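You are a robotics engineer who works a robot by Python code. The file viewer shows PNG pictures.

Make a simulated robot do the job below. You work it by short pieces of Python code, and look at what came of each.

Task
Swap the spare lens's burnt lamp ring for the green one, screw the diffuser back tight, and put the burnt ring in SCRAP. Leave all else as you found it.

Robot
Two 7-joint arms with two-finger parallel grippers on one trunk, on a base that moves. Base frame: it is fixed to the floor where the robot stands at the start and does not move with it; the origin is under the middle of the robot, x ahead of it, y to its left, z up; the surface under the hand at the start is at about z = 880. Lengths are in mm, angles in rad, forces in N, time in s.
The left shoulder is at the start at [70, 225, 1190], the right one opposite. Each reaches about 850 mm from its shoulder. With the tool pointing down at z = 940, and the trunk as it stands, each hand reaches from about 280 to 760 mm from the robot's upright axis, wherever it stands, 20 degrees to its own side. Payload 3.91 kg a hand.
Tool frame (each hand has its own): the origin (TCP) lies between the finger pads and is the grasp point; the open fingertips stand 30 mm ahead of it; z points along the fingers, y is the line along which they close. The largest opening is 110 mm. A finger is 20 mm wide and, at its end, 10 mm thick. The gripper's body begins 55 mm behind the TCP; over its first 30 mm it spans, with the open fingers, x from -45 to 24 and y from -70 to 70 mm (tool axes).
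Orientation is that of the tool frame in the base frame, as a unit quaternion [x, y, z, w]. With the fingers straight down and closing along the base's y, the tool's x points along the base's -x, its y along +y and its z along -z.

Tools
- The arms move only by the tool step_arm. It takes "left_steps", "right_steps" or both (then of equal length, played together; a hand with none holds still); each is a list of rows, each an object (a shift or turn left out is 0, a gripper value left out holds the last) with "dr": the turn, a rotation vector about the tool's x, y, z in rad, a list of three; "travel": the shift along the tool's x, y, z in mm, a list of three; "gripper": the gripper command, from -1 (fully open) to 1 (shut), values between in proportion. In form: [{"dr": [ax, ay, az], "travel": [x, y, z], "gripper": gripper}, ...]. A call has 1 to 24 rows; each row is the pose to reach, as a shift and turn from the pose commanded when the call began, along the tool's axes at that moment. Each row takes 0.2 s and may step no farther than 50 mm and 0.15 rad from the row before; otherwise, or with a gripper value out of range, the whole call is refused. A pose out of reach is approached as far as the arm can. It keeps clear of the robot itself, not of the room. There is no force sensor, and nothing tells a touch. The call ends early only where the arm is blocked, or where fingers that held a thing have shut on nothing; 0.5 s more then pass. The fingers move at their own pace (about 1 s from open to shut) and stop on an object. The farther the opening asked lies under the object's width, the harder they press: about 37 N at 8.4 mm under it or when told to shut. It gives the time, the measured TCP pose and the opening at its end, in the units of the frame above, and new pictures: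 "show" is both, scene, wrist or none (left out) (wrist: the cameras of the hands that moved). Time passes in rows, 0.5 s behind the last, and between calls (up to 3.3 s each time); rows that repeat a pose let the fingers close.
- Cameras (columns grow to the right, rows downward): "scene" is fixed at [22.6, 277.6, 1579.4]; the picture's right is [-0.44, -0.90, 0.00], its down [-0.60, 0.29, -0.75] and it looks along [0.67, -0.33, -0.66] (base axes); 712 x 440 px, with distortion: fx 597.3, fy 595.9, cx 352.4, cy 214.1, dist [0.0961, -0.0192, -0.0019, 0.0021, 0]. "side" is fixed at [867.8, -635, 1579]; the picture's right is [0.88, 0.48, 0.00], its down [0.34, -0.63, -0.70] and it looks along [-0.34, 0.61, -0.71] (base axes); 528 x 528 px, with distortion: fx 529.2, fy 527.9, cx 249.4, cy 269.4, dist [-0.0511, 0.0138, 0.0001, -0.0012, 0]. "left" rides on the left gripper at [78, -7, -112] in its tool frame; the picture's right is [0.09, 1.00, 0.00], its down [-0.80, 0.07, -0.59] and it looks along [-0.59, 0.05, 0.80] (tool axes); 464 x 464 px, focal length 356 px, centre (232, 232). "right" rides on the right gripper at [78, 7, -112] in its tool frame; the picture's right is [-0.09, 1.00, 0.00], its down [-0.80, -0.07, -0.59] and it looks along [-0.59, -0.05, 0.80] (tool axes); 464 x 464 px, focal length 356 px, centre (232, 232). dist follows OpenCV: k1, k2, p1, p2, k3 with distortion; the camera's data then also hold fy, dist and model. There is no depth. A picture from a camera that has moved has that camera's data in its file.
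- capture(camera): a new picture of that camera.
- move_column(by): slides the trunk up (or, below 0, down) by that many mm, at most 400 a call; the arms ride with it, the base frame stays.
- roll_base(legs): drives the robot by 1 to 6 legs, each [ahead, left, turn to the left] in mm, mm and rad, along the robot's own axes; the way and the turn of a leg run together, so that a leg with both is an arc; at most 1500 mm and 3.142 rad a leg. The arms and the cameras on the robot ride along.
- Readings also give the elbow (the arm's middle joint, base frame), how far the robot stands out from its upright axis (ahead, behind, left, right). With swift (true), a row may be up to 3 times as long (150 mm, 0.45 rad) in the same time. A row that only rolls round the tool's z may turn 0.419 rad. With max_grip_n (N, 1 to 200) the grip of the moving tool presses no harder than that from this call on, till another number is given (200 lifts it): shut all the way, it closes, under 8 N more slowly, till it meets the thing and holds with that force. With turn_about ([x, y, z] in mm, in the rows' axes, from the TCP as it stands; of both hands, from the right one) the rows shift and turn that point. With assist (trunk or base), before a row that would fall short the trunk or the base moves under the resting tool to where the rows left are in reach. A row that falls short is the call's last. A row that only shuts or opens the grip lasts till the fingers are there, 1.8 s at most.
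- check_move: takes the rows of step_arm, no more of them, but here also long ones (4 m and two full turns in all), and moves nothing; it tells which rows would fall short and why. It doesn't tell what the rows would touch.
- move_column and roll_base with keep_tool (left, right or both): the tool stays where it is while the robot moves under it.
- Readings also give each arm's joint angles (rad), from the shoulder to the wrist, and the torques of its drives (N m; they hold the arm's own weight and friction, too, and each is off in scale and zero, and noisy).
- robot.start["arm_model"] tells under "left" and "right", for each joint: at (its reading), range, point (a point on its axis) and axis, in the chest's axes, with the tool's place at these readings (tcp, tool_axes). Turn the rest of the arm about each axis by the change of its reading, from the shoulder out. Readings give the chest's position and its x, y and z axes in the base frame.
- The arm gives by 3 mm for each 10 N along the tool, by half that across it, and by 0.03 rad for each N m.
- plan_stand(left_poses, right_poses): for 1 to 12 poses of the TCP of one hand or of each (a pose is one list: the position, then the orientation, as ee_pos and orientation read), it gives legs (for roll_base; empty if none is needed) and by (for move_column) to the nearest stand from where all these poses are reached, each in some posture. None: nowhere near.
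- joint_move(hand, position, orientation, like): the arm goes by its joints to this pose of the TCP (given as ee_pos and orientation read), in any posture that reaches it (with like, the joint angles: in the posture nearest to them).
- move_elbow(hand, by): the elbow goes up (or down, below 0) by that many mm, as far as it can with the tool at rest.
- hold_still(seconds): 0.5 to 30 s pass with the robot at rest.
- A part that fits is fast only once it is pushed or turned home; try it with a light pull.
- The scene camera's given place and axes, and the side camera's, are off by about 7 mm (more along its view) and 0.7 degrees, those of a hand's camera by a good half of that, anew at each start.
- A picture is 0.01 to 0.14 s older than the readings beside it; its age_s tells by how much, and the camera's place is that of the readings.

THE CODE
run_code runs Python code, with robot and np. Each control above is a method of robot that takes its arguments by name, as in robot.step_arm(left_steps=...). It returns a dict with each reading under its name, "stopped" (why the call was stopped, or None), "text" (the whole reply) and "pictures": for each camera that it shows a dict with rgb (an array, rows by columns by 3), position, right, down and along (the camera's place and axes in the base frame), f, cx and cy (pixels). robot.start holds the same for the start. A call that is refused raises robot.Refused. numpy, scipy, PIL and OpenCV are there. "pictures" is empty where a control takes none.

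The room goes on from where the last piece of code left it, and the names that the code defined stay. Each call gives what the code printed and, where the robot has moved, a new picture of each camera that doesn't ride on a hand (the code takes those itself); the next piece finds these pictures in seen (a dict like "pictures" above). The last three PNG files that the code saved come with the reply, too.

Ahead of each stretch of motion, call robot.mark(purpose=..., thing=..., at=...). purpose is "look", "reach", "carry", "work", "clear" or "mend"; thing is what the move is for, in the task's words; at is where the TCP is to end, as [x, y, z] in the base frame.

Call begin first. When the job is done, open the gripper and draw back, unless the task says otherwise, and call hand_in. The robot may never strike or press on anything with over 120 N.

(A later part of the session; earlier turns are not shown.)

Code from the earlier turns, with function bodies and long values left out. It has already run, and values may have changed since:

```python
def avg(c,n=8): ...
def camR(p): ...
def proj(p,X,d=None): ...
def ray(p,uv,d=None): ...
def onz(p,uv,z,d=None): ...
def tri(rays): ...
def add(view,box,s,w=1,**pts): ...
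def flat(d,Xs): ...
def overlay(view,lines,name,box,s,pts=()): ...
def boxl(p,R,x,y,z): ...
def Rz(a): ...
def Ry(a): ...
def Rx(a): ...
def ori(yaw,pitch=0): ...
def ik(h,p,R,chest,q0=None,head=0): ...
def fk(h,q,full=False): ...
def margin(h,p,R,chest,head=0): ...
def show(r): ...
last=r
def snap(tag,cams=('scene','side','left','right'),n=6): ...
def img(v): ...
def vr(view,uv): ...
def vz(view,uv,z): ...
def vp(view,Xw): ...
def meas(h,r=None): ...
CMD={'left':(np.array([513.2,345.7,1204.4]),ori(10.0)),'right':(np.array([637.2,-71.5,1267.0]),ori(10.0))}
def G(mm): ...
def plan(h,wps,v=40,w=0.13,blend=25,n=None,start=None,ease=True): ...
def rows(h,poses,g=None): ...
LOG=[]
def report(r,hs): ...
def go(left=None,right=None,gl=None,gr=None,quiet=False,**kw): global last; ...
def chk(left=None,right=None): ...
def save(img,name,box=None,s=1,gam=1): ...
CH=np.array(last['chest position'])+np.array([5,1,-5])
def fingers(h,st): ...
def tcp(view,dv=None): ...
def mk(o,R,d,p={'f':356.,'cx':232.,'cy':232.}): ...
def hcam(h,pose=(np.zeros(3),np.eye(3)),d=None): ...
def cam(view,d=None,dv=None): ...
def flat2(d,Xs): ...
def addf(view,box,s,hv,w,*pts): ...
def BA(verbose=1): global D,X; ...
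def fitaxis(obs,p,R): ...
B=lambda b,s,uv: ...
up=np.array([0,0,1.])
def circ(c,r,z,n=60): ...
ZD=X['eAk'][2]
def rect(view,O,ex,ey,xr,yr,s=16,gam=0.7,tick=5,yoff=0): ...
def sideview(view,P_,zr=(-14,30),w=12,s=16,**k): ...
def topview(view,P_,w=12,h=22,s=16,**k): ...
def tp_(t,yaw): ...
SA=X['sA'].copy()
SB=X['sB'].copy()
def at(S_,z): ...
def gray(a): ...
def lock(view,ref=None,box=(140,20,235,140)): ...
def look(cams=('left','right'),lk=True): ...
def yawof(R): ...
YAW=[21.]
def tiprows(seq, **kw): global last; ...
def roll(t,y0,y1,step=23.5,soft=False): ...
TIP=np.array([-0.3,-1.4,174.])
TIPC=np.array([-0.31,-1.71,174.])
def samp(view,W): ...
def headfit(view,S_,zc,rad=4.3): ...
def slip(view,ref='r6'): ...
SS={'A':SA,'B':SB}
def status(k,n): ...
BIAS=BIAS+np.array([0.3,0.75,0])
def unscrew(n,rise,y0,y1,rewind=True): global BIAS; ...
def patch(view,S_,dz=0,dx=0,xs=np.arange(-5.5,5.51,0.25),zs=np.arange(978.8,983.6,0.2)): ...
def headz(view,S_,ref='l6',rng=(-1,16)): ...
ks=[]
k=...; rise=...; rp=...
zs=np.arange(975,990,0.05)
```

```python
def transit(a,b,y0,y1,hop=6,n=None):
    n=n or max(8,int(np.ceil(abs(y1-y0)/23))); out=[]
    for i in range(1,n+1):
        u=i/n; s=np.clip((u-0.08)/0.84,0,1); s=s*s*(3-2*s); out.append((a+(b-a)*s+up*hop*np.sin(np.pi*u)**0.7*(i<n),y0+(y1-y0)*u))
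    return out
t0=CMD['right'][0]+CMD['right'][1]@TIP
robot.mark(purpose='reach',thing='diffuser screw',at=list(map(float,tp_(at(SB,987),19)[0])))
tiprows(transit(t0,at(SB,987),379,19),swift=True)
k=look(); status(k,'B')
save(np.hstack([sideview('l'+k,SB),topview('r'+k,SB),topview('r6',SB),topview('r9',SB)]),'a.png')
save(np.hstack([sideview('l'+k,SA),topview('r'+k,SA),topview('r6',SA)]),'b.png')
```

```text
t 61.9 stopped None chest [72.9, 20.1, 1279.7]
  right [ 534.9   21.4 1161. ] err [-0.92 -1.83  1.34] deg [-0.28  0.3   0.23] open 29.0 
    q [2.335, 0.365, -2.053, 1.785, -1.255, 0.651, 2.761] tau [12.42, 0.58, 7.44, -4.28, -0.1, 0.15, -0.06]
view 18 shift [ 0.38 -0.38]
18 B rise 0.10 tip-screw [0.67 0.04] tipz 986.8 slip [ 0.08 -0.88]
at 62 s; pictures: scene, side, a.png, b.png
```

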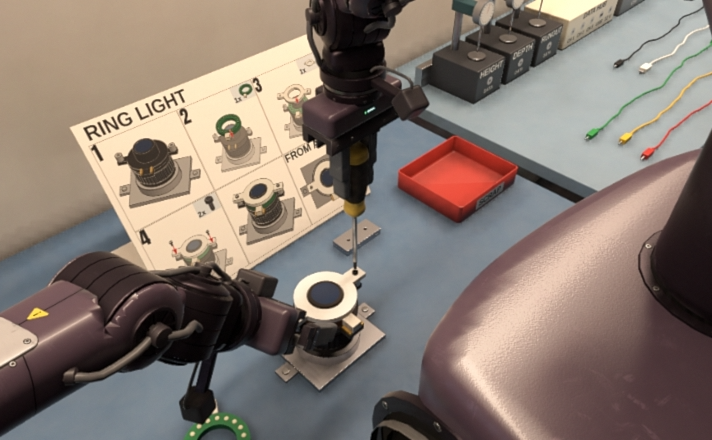

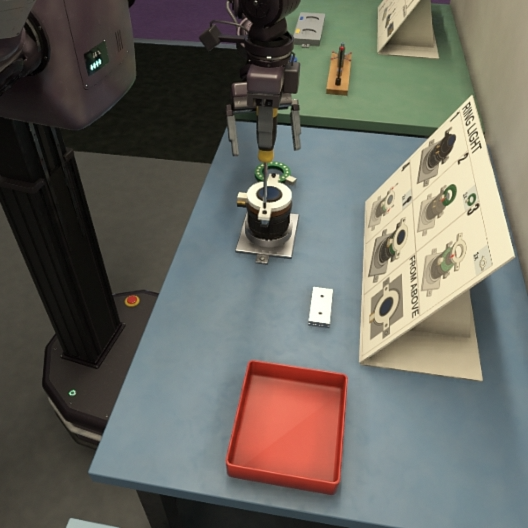

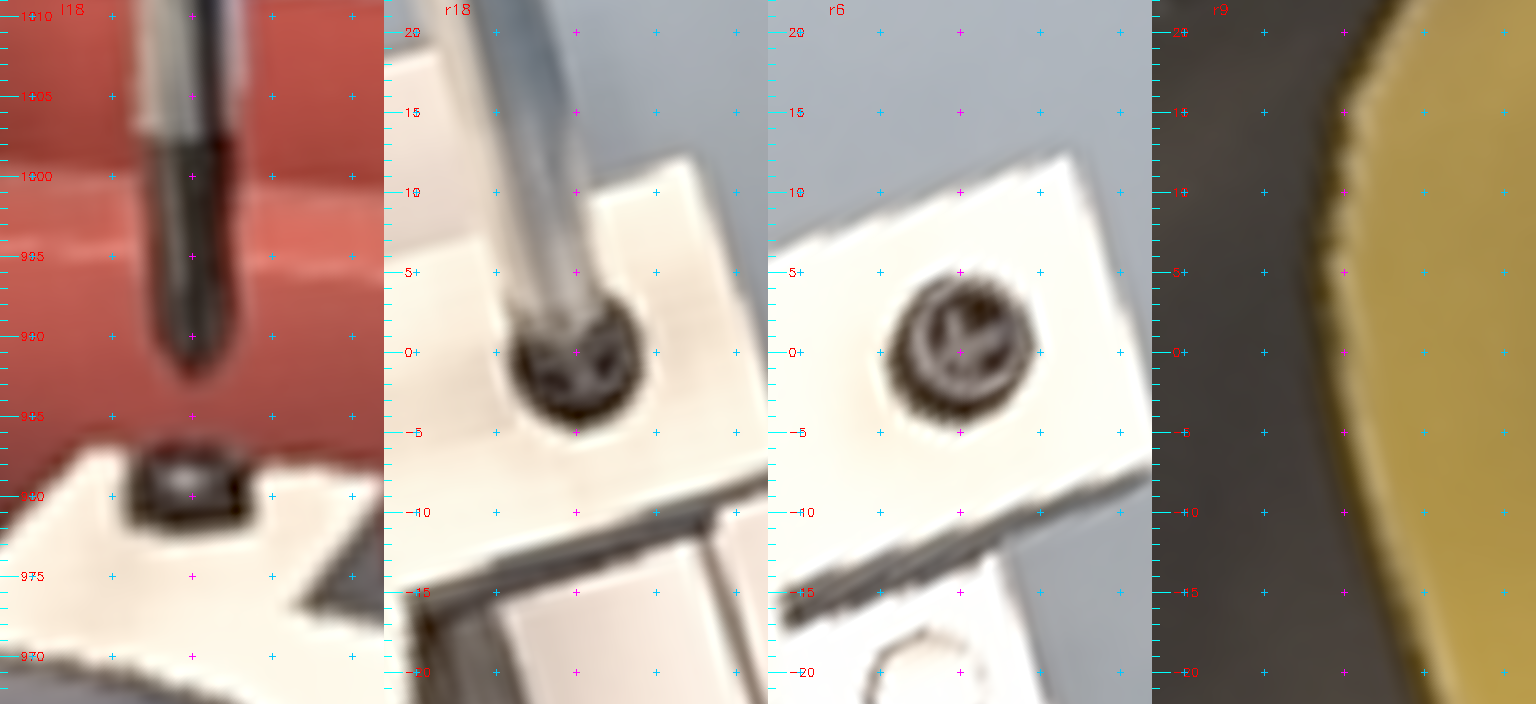

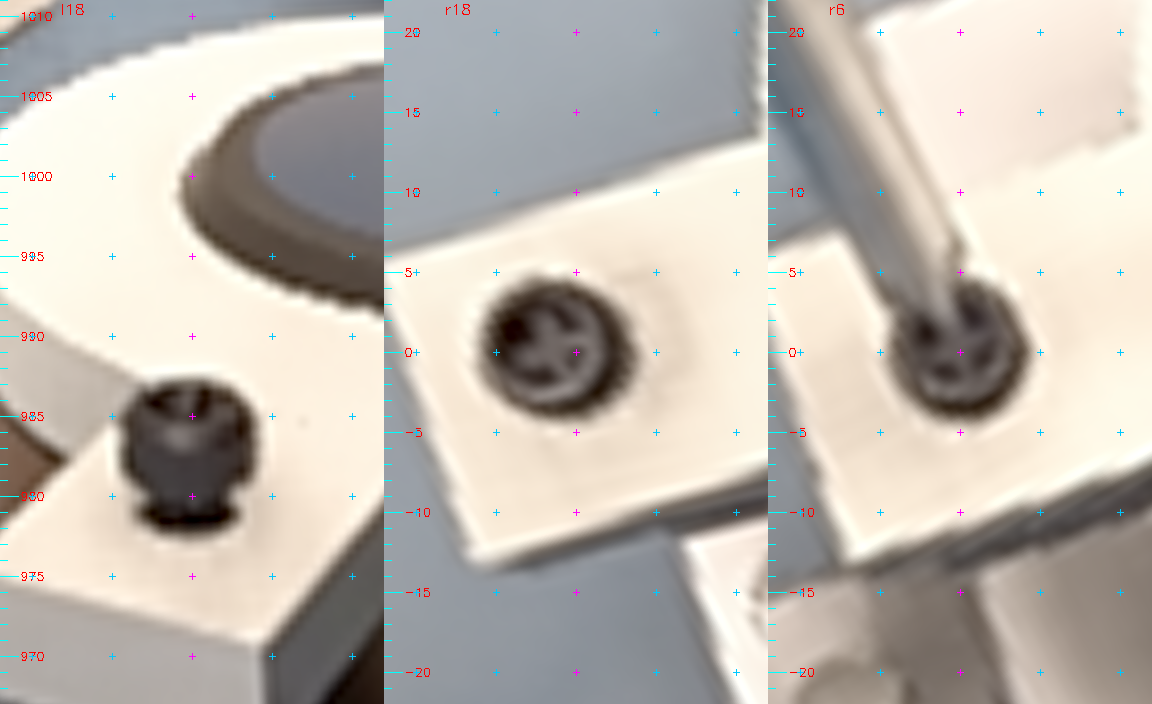

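```python
def tipnow(k): s=slip('r'+k); return TIPC+np.array([-s[1]*1.1,s[0]*1.0,0])
def headzB(view):
    zs=np.arange(976,990,0.05); g=patch(view,SB,xs=np.array([-3.4,3.1]),zs=zs); return np.mean([zs[np.argmax(g[:,j]<(g[:8,j].mean()+g[:,j].min())/2)] for j in(0,1)])
HB=headzB('l18')
def status(k,n,rise=None):
    S_=SS[n]; m=headz('l'+k,S_,rng=(-1,8)) if n=='A' else headzB('l'+k)-HB
    c=headfit('r'+k,S_,980.5+(m if rise is None else rise)); p,R=tcp('r'+k); t=p+R@tipnow(k)
    print(k,n,'rise %.2f'%m,'tip-screw',(t-c)[:2],'tipz %.1f'%t[2],'slip',slip('r'+k)); return m,(t-c)[:2]
E0=np.array([0,-0.15])
BIAS=BIAS-0.8*np.r_[status(k,'B')[1]-E0,0]
robot.mark(purpose='work',thing='diffuser screw',at=list(map(float,tp_(at(SB,980),19)[0])))
ks=[]
k,r2=unscrew('B',0,19,379,False); ks.append(k)
if r2>0.35: k,r2=unscrew('B',0.7,19,379); ks.append(k)
save(np.hstack([sideview('l'+k,SB) for k in ks]+[topview('r'+k,SB)]),'a.png')
```

```text
18 B rise 0.00 tip-screw [-0.3  -0.21] tipz 986.8 slip [ 0.08 -0.88]
t 66.1 stopped None chest [72.4, 21.0, 1280.2]
  right [ 534.6   22.1 1153.4] err [-1.45 -1.17 -5.46] deg [-0.58  0.02 -9.71] open 29.0 
    q [2.691, 0.096, -2.55, 1.883, -0.515, 0.859, -3.016] tau [8.46, 2.42, 3.01, -4.07, 0.48, 0.02, -0.06]
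view 19 shift [-0.08 -0.08]
19 B rise 0.72 tip-screw [ 0.14 -0.29] tipz 979.5 slip [-0.2  -0.51]
t 69.8 stopped None chest [73.3, 19.4, 1279.3]
  right [ 534.3   22.5 1153.1] err [-1.75 -0.77 -5.76] deg [-0.36  0.06 -9.36] open 29.0 
    q [2.29, 0.379, -2.016, 1.787, -1.288, 0.609, 2.923] tau [10.76, -0.04, 6.64, -3.61, 0.02, 0.19, 0.07]
view 20 shift [ 0.23 -0.69]
20 B rise 0.07 tip-screw [ 0.06 -0.34] tipz 979.0 slip [-0.1  -0.59]
t 74.5 stopped None chest [72.8, 19.6, 1279.4]
  right [ 534.2   22.1 1153.2] err [-1.81 -1.32 -6.36] deg [ 0.08  0.25 -9.6 ] open 29.4 
    q [2.693, 0.101, -2.553, 1.888, -0.501, 0.857, -3.011] tau [9.95, 1.63, 2.62, -4.49, -0.23, 0.18, -0.04]
view 21 shift [ 0.27 -1.03]
21 B rise 0.65 tip-screw [0.09 0.58] tipz 979.1 slip [-0.98  0.19]
at 74 s; pictures: scene, side, a.png
```

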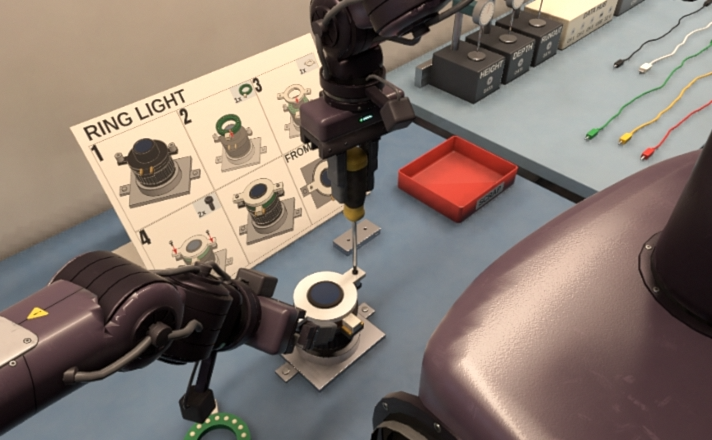

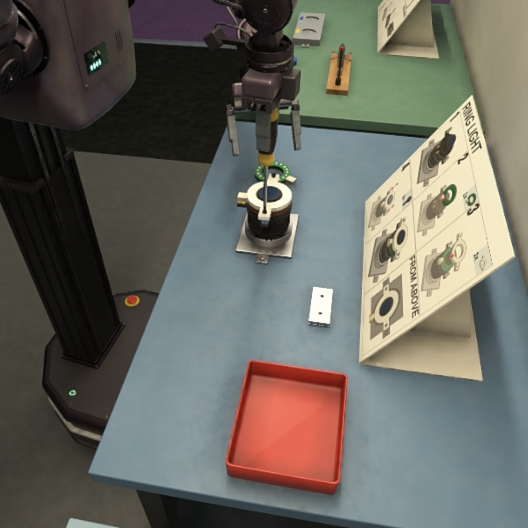

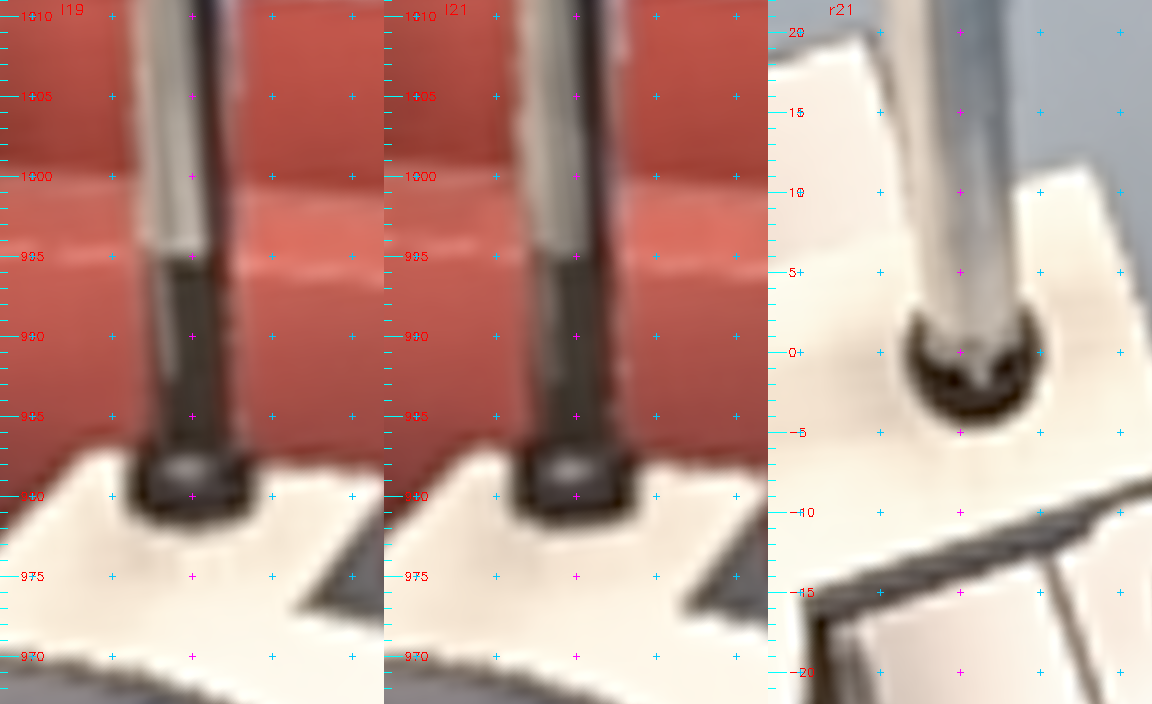

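```python
for c,r in LOG[-3:]: print(r['text'].split('clock')[0],[ (k,v) for k,v in r.items() if k not in robot.start],r['text'][-250:],'\n')
print(slip('r21'),tcp('r21')[0],tcp('r20')[0],tcp('r19')[0],yawof(tcp('r21')[1]),yawof(tcp('r20')[1]))
save(np.hstack([save(img(v),None,(170,60,290,290),5,0.7) for v in('r18','r21')]),'a.png')
```

```text
[('right hand out of reach, approached as far as the arm can', 'row 18 (row 18: joint 3, 7 at its end (1 is at the shoulder); short by 1.0 mm and 0.175 rad)'), ("right joints allow a turn about the tool's z of", [6.283, 0.0])]  travel left (down, up): [-775.0, 165.0]
robot x, y, heading: [74.0, 17.6, 0.178]
stands out: [506.0, 265.0, 552.0, 309.0]
chest position: [72.4, 21.0, 1280.2]
chest axes: [[0.9846, 0.1747, -0.0032], [-0.1747, 0.9846, -0.0011], [0.0029, 0.0016, 1.0]] 

 [("right joints allow a turn about the tool's z of", [0.0, -6.283])]  travel left (down, up): [-775.0, 165.0]
robot x, y, heading: [74.0, 17.6, 0.178]
stands out: [507.0, 265.0, 552.0, 388.0]
chest position: [73.3, 19.4, 1279.3]
chest axes: [[0.9846, 0.1746, -0.0036], [-0.1746, 0.9846, -0.0006], [0.0035, 0.0013, 1.0]] 

 [("right joints allow a turn about the tool's z of", [6.283, 0.0])] k travel left (down, up): [-775.0, 165.0]
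robot x, y, heading: [74.0, 17.6, 0.178]
stands out: [505.0, 265.0, 552.0, 311.0]
chest position: [72.8, 19.6, 1279.4]
chest axes: [[0.9846, 0.1747, -0.0032], [-0.1747, 0.9846, -0.0008], [0.003, 0.0014, 1.0]] 

[-0.98  0.19] [ 533.79   22.12 1153.12] [ 534.18   22.16 1152.95] [ 534.03   22.58 1153.43] 9.32323784807791 9.595747033063224
at 74 s; pictures: a.png
```

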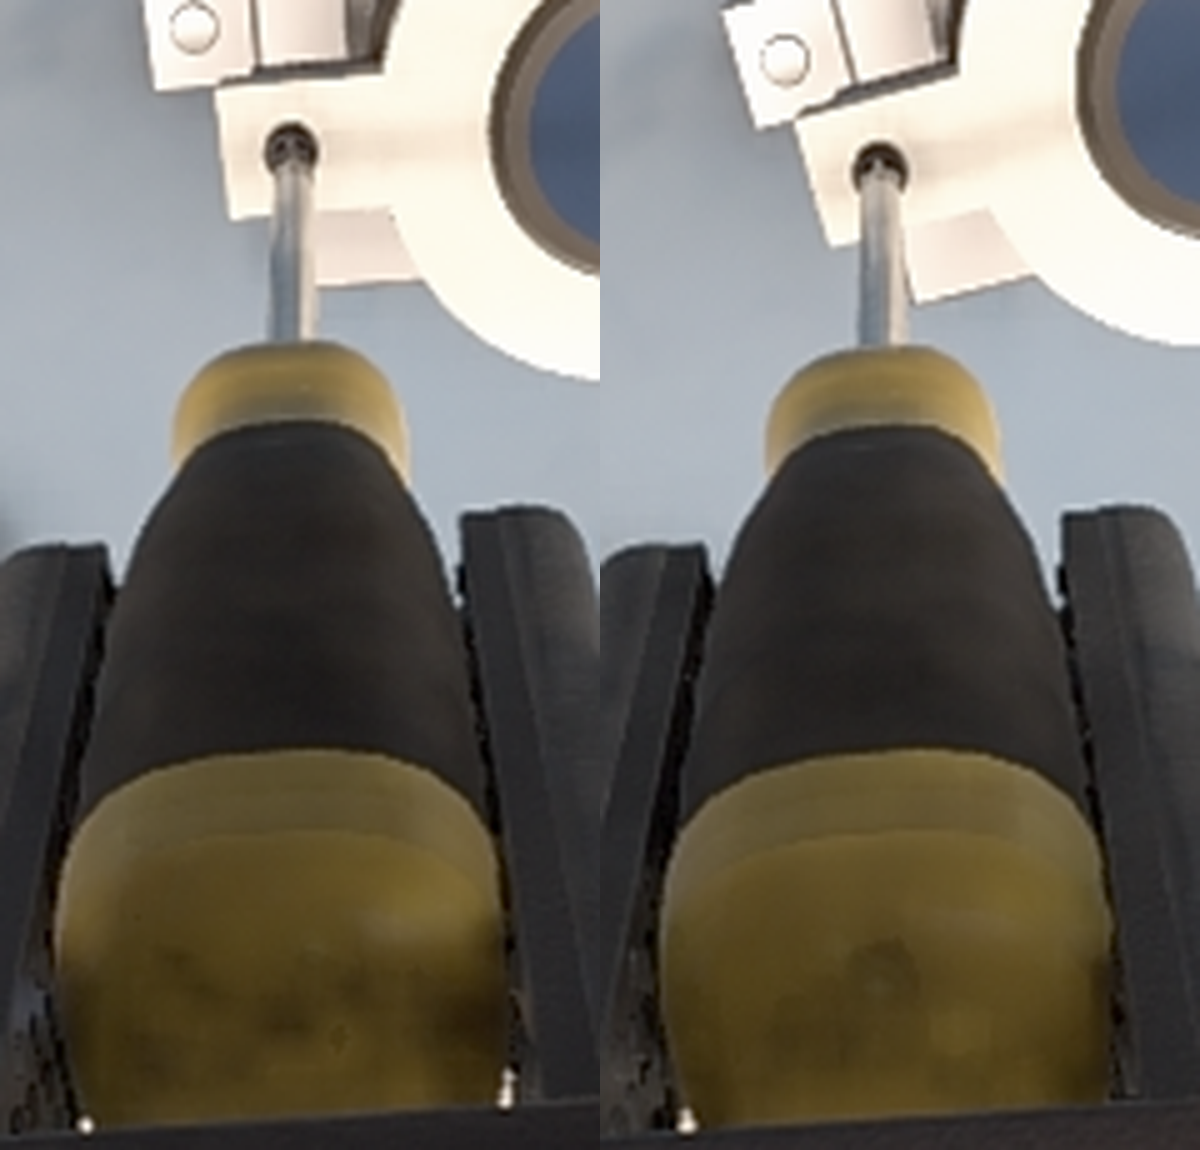

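```python
_step=robot.step_arm
def odd(r): return [(k,v) for k,v in r.items() if k not in robot.start and 'allow a turn' not in k]
_report=report
def report(r,hs):
    _report(r,hs)
    if odd(r):
        print(odd(r))
        if any('reach' in k or 'short' in str(v) for k,v in odd(r)): raise RuntimeError('short')
YAW[0]=369.3; CMD['right']=tp_(at(SB,979),369.3)
robot.mark(purpose='work',thing='diffuser screw',at=list(map(float,tp_(at(SB,982),9)[0])))
tiprows([(at(SB,982),368),(at(SB,986.5),368)]+roll(at(SB,986.5),368,8.5))
k=look(); m,e=status(k,'B')
save(np.hstack([sideview('l'+k,SB),topview('r'+k,SB)]),'a.png')
```

```text
t 78.6 stopped None chest [72.9, 19.0, 1281.1]
  right [ 533.4   23.2 1159.2] err [-2.84 -0.34  0.04] deg [-0.25  0.21 -0.12] open 29.4 
    q [2.281, 0.384, -1.993, 1.777, -1.314, 0.611, 2.929] tau [12.86, 0.33, 7.69, -3.11, 0.08, 0.18, -0.15]
view 22 shift [ 0.45 -0.19]
22 B rise 0.75 tip-screw [ 0.13 -0.41] tipz 984.8 slip [-0.9   0.22]
at 79 s; pictures: scene, side, a.png
```

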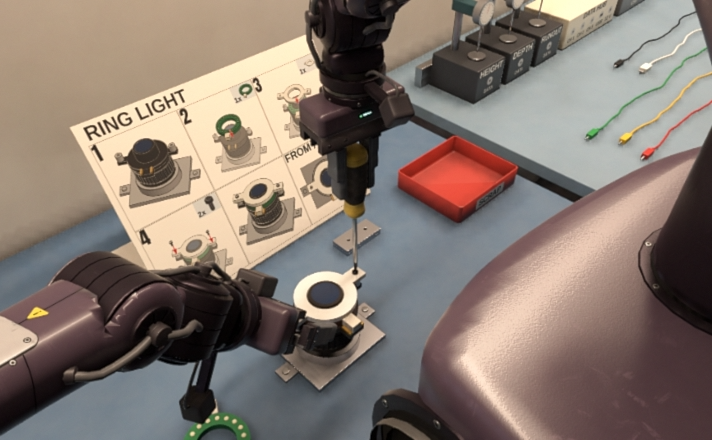

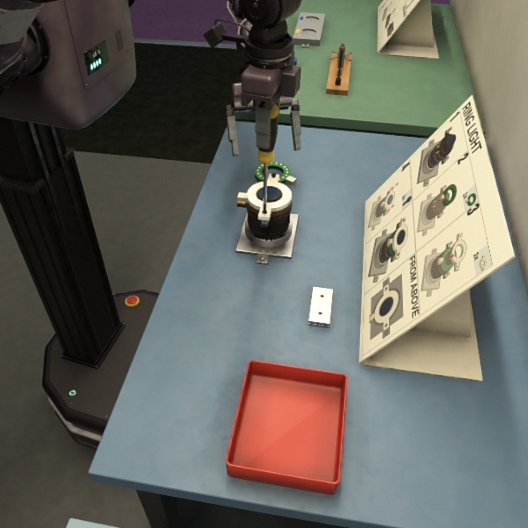

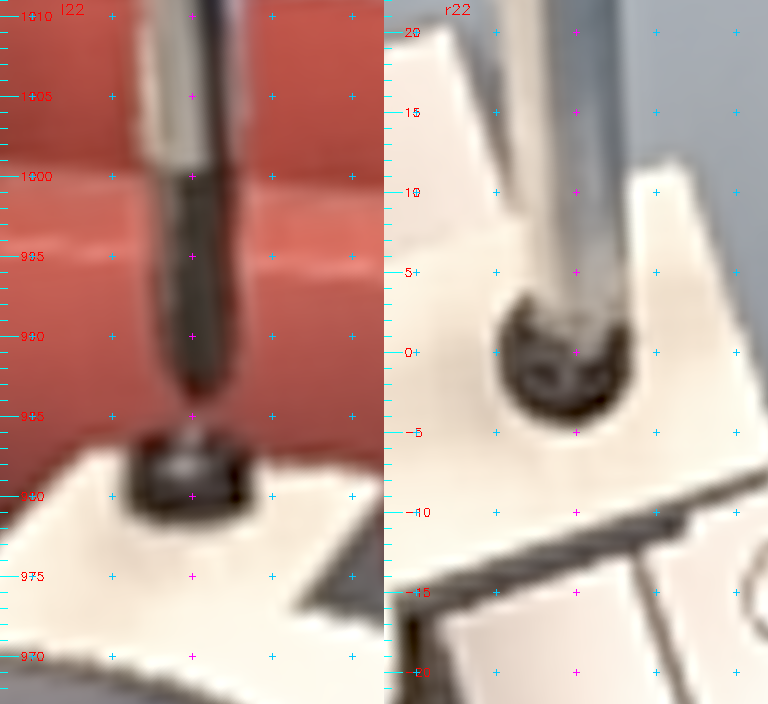

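```python
BIAS=BIAS+np.array([0,0.25,1.3]); ks=[]; rp=0.72
for i in range(1,4):
    k,r2=unscrew('B',0.72*i,8.5,367.5,i>1); ks.append(k); d_=r2-rp; rp=r2
    if not 0.25<d_<1.2: break
save(np.hstack([sideview('l'+k,SB) for k in ks]+[topview('r'+k,SB)]),'a.png')
```

```text
t 83.2 stopped None chest [72.5, 18.7, 1280.9]
  right [ 533.1   23.9 1161. ] err [-3.16  0.1   0.12] deg [-0.22 -0.13  0.07] open 29.4 
    q [2.684, 0.129, -2.51, 1.883, -0.581, 0.859, -3.014] tau [11.03, 1.68, 3.5, -5.31, -0.19, 0.01, -0.01]
view 23 shift [ 0.61 -0.54]
23 B rise 1.35 tip-screw [-0.41  0.17] tipz 986.8 slip [-0.61  0.31]
t 87.2 stopped None chest [72.7, 19.5, 1279.6]
  right [ 533.3   21.1 1160.6] err [-2.94 -2.69 -0.3 ] deg [-0.02  0.23 -0.12] open 29.4 
    q [2.311, 0.379, -2.021, 1.784, -1.285, 0.634, 2.943] tau [12.12, 0.26, 7.49, -3.98, -0.06, 0.14, -0.08]
view 24 shift [ 0.6  -0.42]
24 B rise 1.42 tip-screw [0.15 0.16] tipz 986.1 slip [-0.62  0.23]
t 91.7 stopped None chest [72.3, 19.2, 1280.0]
  right [ 531.9   22.5 1162.1] err [-4.24 -1.05  0.5 ] deg [-0.22 -0.13  0.07] open 29.4 
    q [2.695, 0.124, -2.52, 1.887, -0.562, 0.862, -3.005] tau [11.2, 2.41, 2.75, -5.56, -0.07, 0.2, -0.07]
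view 25 shift [0.66 0.02]
25 B rise 2.37 tip-screw [-0.4   0.09] tipz 987.4 slip [-0.59  0.19]
t 95.4 stopped None chest [73.1, 19.1, 1280.1]
  right [ 533.3   21.3 1160.8] err [-2.82 -2.24 -0.82] deg [ 0.11  0.01 -0.01] open 29.4 
    q [2.313, 0.384, -2.018, 1.792, -1.283, 0.627, 2.943] tau [12.68, -0.44, 7.46, -4.46, -0.18, 0.2, -0.13]
view 26 shift [-0.04 -0.41]
26 B rise 2.45 tip-screw [ 0.79 -0.04] tipz 986.6 slip [-0.56  0.11]
t 100.0 stopped None chest [72.5, 19.1, 1280.4]
  right [ 533.2   21.2 1162.9] err [-2.31 -2.26  0.58] deg [-0.01  0.23 -0.05] open 29.4 
    q [2.698, 0.126, -2.527, 1.887, -0.55, 0.867, -3.005] tau [10.16, 2.18, 3.38, -5.62, -0.16, 0.16, -0.04]
view 27 shift [ 0.9  -0.46]
27 B rise 3.05 tip-screw [-0.97 -0.13] tipz 988.8 slip [-0.45  0.32]
at 100 s; pictures: scene, side, a.png
```

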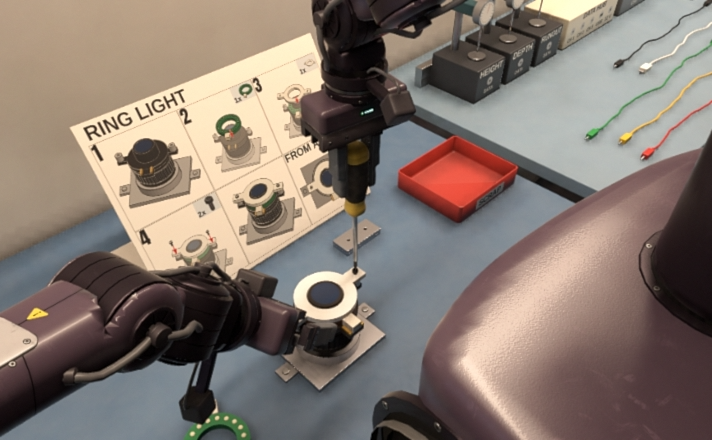

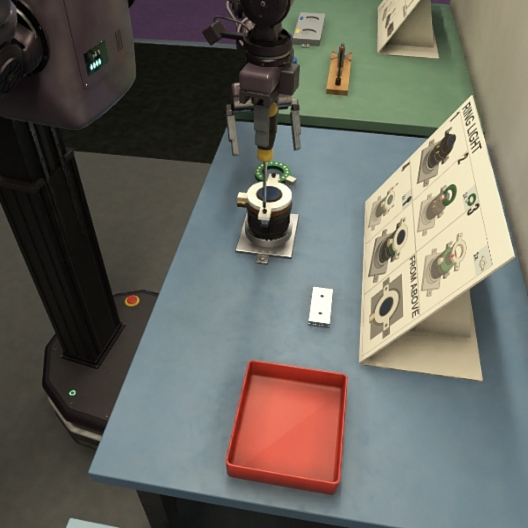

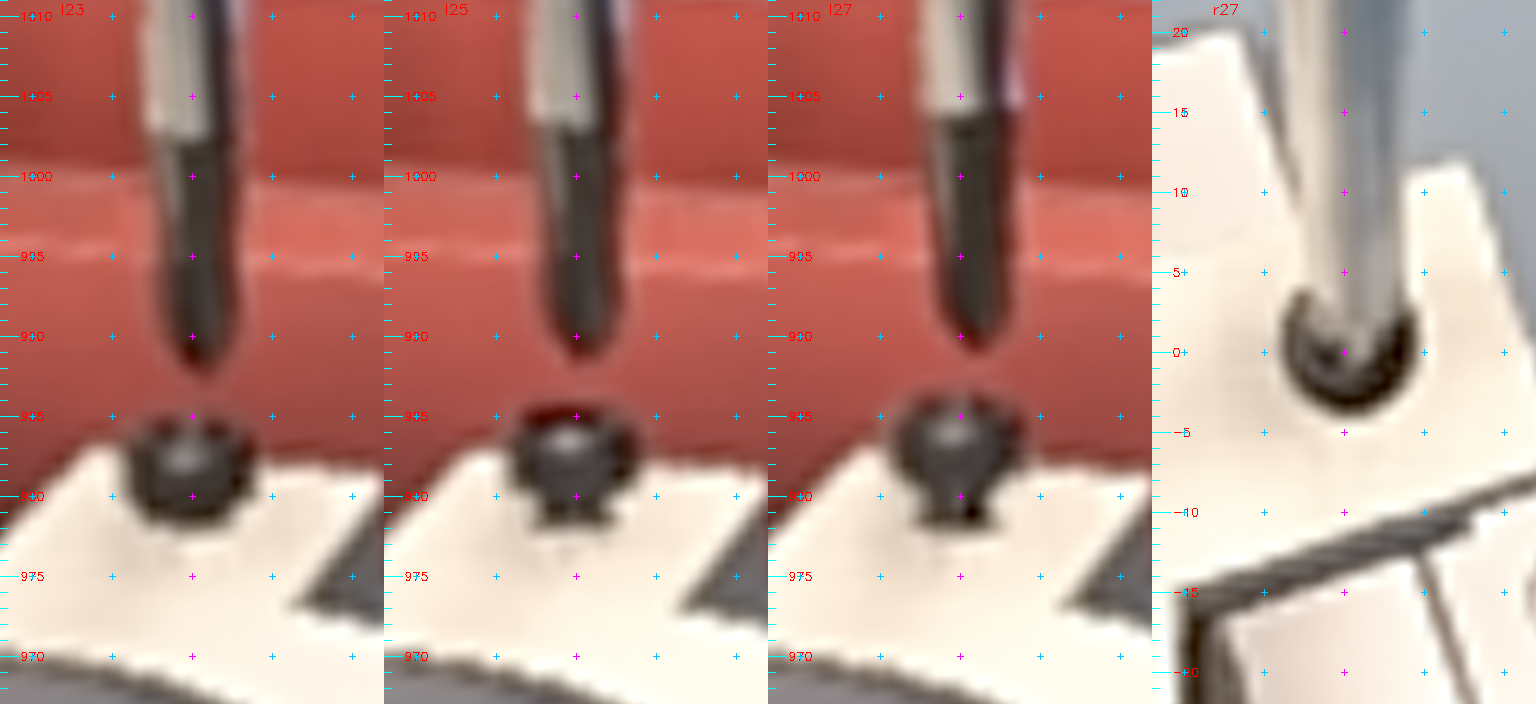

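```python
k,r2=unscrew('B',2.9,187.5,366)
save(np.hstack([sideview('l27',SB),sideview('l'+k,SB),sideview('l'+k,SA),topview('r'+k,SB)]),'a.png')
for hd in(-10,-15,-20,-25):
    print(hd,[round(margin('left',p,ori(-30,pt),np.array([80,18,1276.]),hd)[0],2) for p,pt in[((722,-280,935),0),((715,-275,935),15),((712,-275,935),25)]])
for p,y in[((517,73,1002),-26.5),((545,335,912),-26.5),((545,335,912),0),((431,260,912),127)]:
    print(ik('left',p,ori(y),CH,[1.7,.5,-2,1.7,-1.2,.2,1.5],10)[:2])
```

```text
t 102.0 stopped None chest [73.5, 21.0, 1278.7]
  right [ 533.7   19.5 1162. ] err [-2.77 -1.26 -0.36] deg [-0.02  0.34 -0.05] open 29.4 
    q [2.334, 0.382, -2.044, 1.792, -1.265, 0.648, -0.182] tau [12.49, 0.12, 6.91, -3.88, -0.05, 0.18, -0.16]
view 28 shift [ 0.55 -0.37]
28 B rise 3.30 tip-screw [-0.86  1.61] tipz 988.3 slip [-0.33  0.47]
t 105.2 stopped None chest [73.2, 21.1, 1279.2]
  right [ 534.6   21.  1163. ] err [-1.64 -1.06  0.29] deg [0.   0.   0.19] open 28.9 
    q [2.679, 0.15, -2.496, 1.883, -0.614, 0.855, -3.012] tau [11.47, 2.41, 3.49, -4.38, -0.17, 0.12, 0.03]
view 29 shift [ 0.5  -0.51]
29 B rise 3.47 tip-screw [ 0.16 -0.93] tipz 988.5 slip [-0.29  0.29]
-10 [-1, -1, -1]
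-15 [-1, -1, np.float64(-0.44)]
-20 [-1, -1, np.float64(0.03)]
-25 [-1, np.float64(-0.19), np.float64(0.3)]
(array([ 1.86,  0.11, -1.95,  1.61, -1.21,  0.27,  2.43]), np.float64(2.343714200843386e-13))
(array([ 1.59,  0.69, -1.94,  1.49, -1.21,  0.05,  1.74]), np.float64(2.6048926968973323e-13))
(array([ 1.57,  0.7 , -1.91,  1.49, -1.23,  0.03,  2.19]), np.float64(1.171857100421693e-13))
(array([ 1.61,  0.79, -1.98,  2.  , -1.21, -0.13, -1.49]), np.float64(2.0495186137532014e-13))
at 105 s; pictures: scene, side, a.png
```

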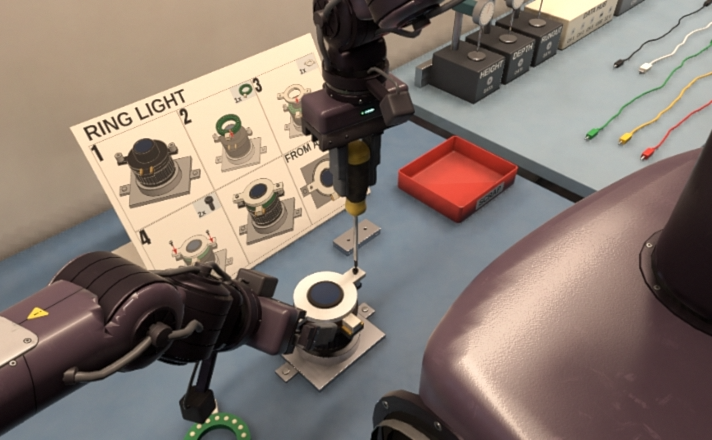

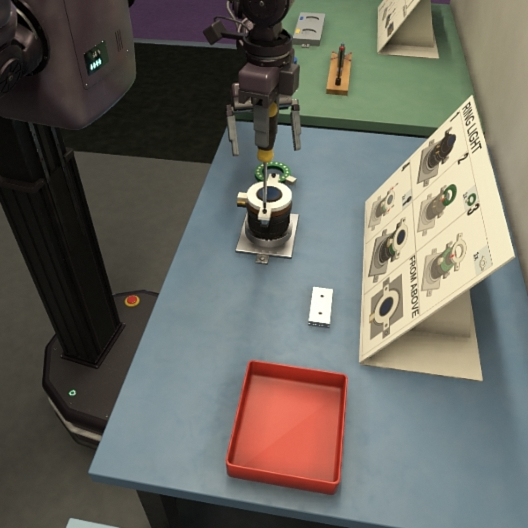

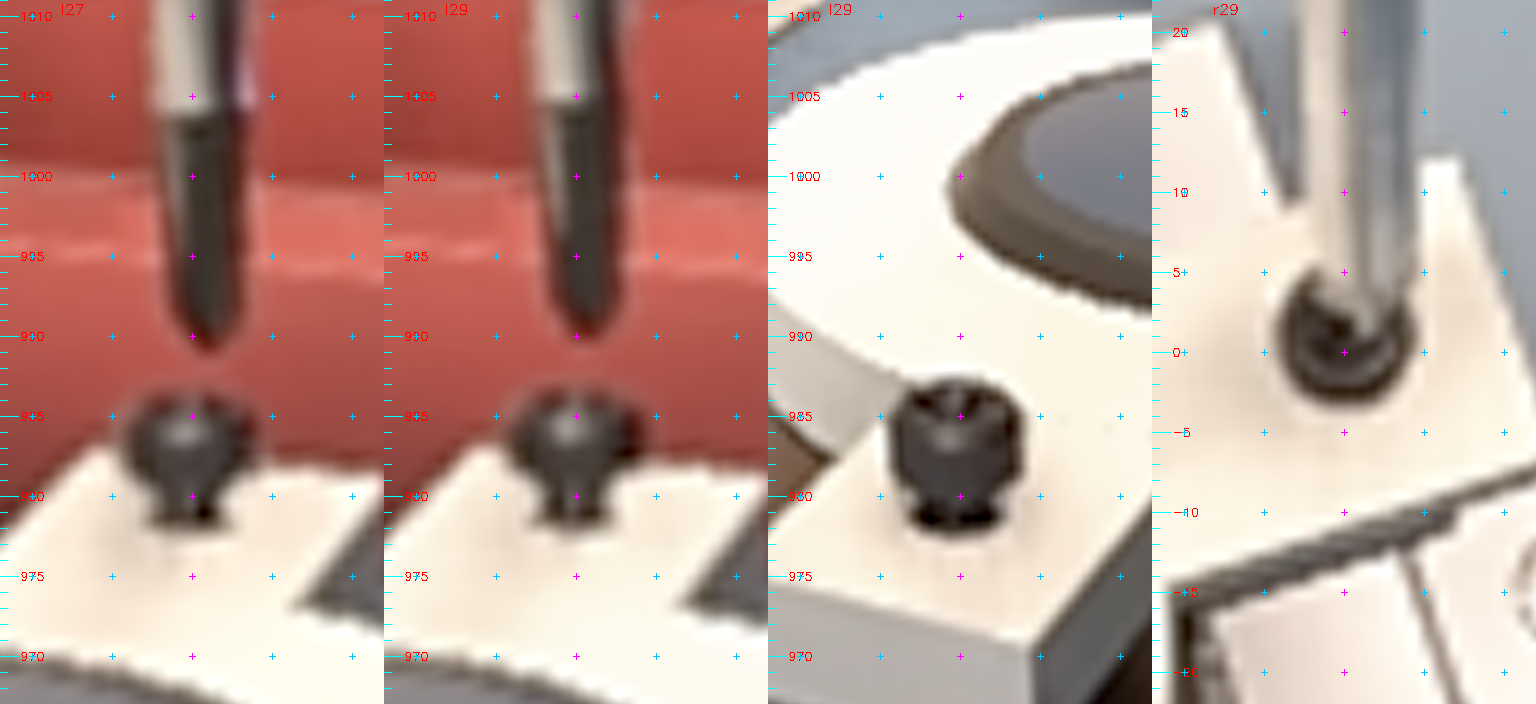

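```python
LC=(SA+SB)/2; LB=np.array([1.1,0.5,-1.9])
PARK=(np.array([500,-235,1215.]),ori(325))
p0,R0=CMD['right']
pr=plan('right',[(p0+np.array([0,-12,35]),ori(358)),PARK],blend=30)
pre=np.array([LC[0],LC[1],1035.])+LB
pl=[CMD['left']]*2+plan('left',[((490,118,1060),ori(-39,19)),(pre,ori(-26.5))],blend=40)
chk(pl,pr)
robot.mark(purpose='reach',thing='diffuser',at=[float(LC[0]),float(LC[1]),1002.])
go(pl,pr,gl=G(102)); YAW[0]=325
k=look(('left','right','scene','side'),False)
overlay('l'+k,[circ(LC,42,ZD),circ(SA,4.2,985),circ(SB,4.2,985)]+fingers('left',last),'a.png',(0,0,464,300),3,[X[n] for n in('pAf','pBf','pAk','pBk','bA','bB','eAf','eBf')])
```

```text
10 rows: right hand would fall short: row 6, 7, 8, 9, 10 (row 6: joint 3, 7 at its end (1 is at the shoulder); short by 26.0 mm and 0.052 rad; the last pose is in reach with the trunk moved by -50.0 mm; with assist the robot looks for a place from which the rows are in reach)
t 107.0 stopped None chest [73.7, 20.6, 1278.5]
  left [ 487.9  120.3 1060.6] err [-29.85  46.87  27.5 ] deg [-11.47 -16.98 -13.03] open 102.1 
    q [2.035, 0.552, -1.965, 2.121, -0.967, 0.035, 2.278] tau [14.76, 0.11, 8.12, -1.37, 0.51, -0.34, -0.06]
  right [ 513.2 -120.8 1205.9] err [ 13.2 114.2  -9.1] deg [-0.29  0.21 15.19] open 28.9 
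    q [2.876, 0.565, -2.557, 2.065, -1.058, 0.845, -3.011] tau [9.45, -2.77, 6.12, -4.69, -0.12, 0.06, 0.01]
[('right hand out of reach, approached as far as the arm can', 'row 6 (row 6: joint 3, 7 at its end (1 is at the shoulder); short by 26.0 mm and 0.052 rad)')]
Traceback (most recent call last):
  File "code44", line 10, in <module>
    go(pl,pr,gl=G(102)); YAW[0]=325
    ~~^^^^^^^^^^^^^^^^^
  File "code13", line 52, in go
    if not quiet: report(r,Ps)
                  ~~~~~~^^^^^^
  File "code41", line 9, in report
    if any('reach' in k or 'short' in str(v) for k,v in odd(r)): raise RuntimeError('short')
                                                                 ^^^^^^^^^^^^^^^^^^^^^^^^^^^
RuntimeError: short
at 107 s; pictures: scene, side
```

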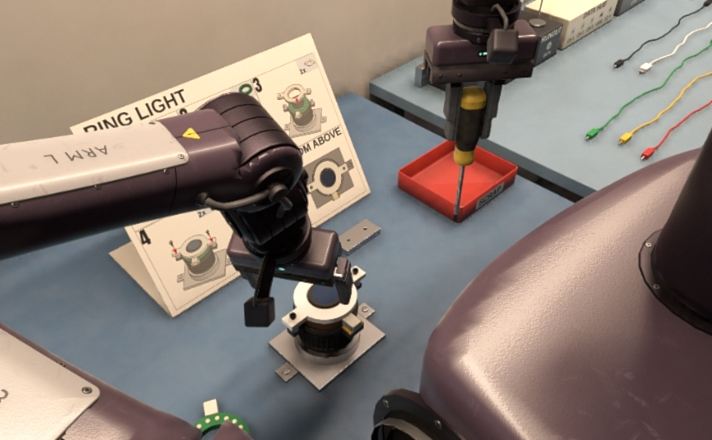

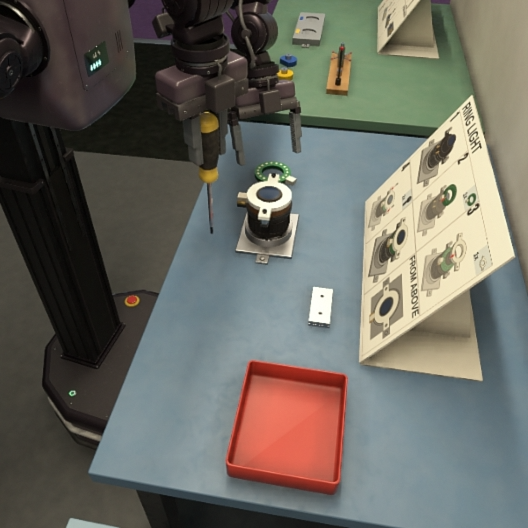

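```python
def chk(left=None,right=None,hard=True):
    Ps={h:list(x) for h,x in(('left',left),('right',right)) if x}; n=max(len(x) for x in Ps.values())
    for h in Ps: Ps[h]+=[Ps[h][-1]]*(n-len(Ps[h]))
    k=int(np.ceil(n/24)); ii=list(range(n-1,-1,-k))[::-1]
    t=robot.check_move(**{h+'_steps':rows(h,[Ps[h][i] for i in ii]) for h in Ps})['text']; print(n,'rows:',t)
    assert not hard or t.strip()=='every row is in reach'
CMD['left']=pl[5]; print(pl[5][0])
CMD['right']=(meas('right')[0]+np.array([2,1.5,-0.3]),ori(340.1))
PARK=(np.array([520,-235,1200.]),ori(300))
pr=plan('right',[PARK]); pl=plan('left',[(pre,ori(-26.5))],n=len(pr))
chk(pl,pr)
go(pl,pr); YAW[0]=300
k=look(('left','right','scene','side'),False)
overlay('l'+k,[circ(LC,42,ZD),circ(SA,4.2,985),circ(SB,4.2,985)]+fingers('left',last),'a.png',(0,0,464,300),3,[X[n] for n in('pAf','pBf','pAk','pBk','bA','bB','eAf','eBf')])
```

```text
[ 488.43  120.38 1057.16]
7 rows: right hand would fall short: row 6, 7 (row 6: joint 3, 5 at its end (1 is at the shoulder); short by 6.0 mm and 0.035 rad; another posture of the arm reaches the last pose; with assist the robot looks for a place from which the rows are in reach)
Traceback (most recent call last):
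  File "code45", line 12, in <module>
    chk(pl,pr)
    ~~~^^^^^^^
  File "code45", line 7, in chk
    assert not hard or t.strip()=='every row is in reach'
           ^^^^^^^^^^^^^^^^^^^^^^^^^^^^^^^^^^^^^^^^^^^^^^
AssertionError
at 107 s; pictures: scene, side
```

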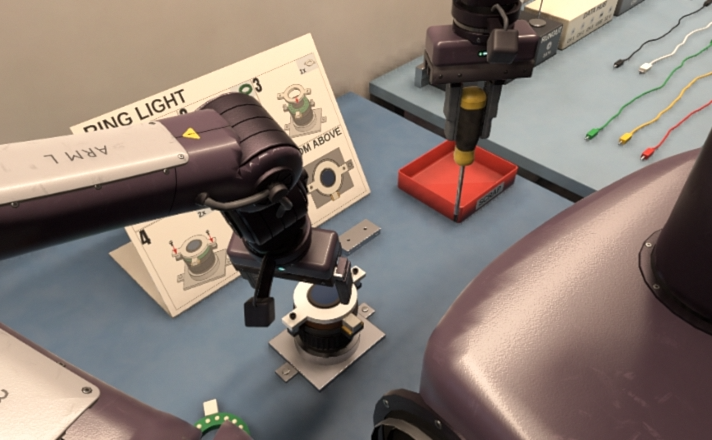

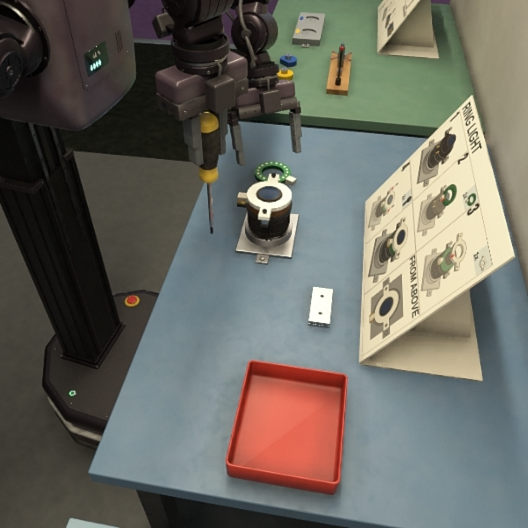

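```python
PARK=(np.array([555,-180,1195.]),ori(305))
pr=plan('right',[PARK]); pl=plan('left',[(pre,ori(-26.5))],n=len(pr))
chk(pl,pr)
go(pl,pr); YAW[0]=305
k=look(('left','right','scene','side'),False)
overlay('l'+k,[circ(LC,42,ZD),circ(SA,4.2,985),circ(SB,4.2,985)]+fingers('left',last),'a.png',(0,0,464,300),3,[X[n] for n in('pAf','pBf','pAk','pBk','bA','bB','eAf','eBf')])
```

```text
6 rows: every row is in reach
t 109.5 stopped None chest [72.9, 17.6, 1280.6]
  left [ 516.5   69.7 1034.3] err [-1.25 -3.73  1.2 ] deg [-0.    0.   -0.21] open 102.1 
    q [1.958, 0.105, -1.958, 1.639, -1.199, 0.358, 2.456] tau [16.46, 1.46, 7.47, -2.63, -0.13, 0.03, -0.03]
  right [ 553.9 -181.  1195.9] err [-1.1 -1.   0.9] deg [-0.2   0.11  0.13] open 28.9 
    q [2.728, 0.747, -2.499, 1.915, -1.337, 0.7, -2.714] tau [9.4, -5.52, 7.2, -3.65, -0.08, 0.16, -0.13]
view 30
at 110 s; pictures: scene, side, a.png
```

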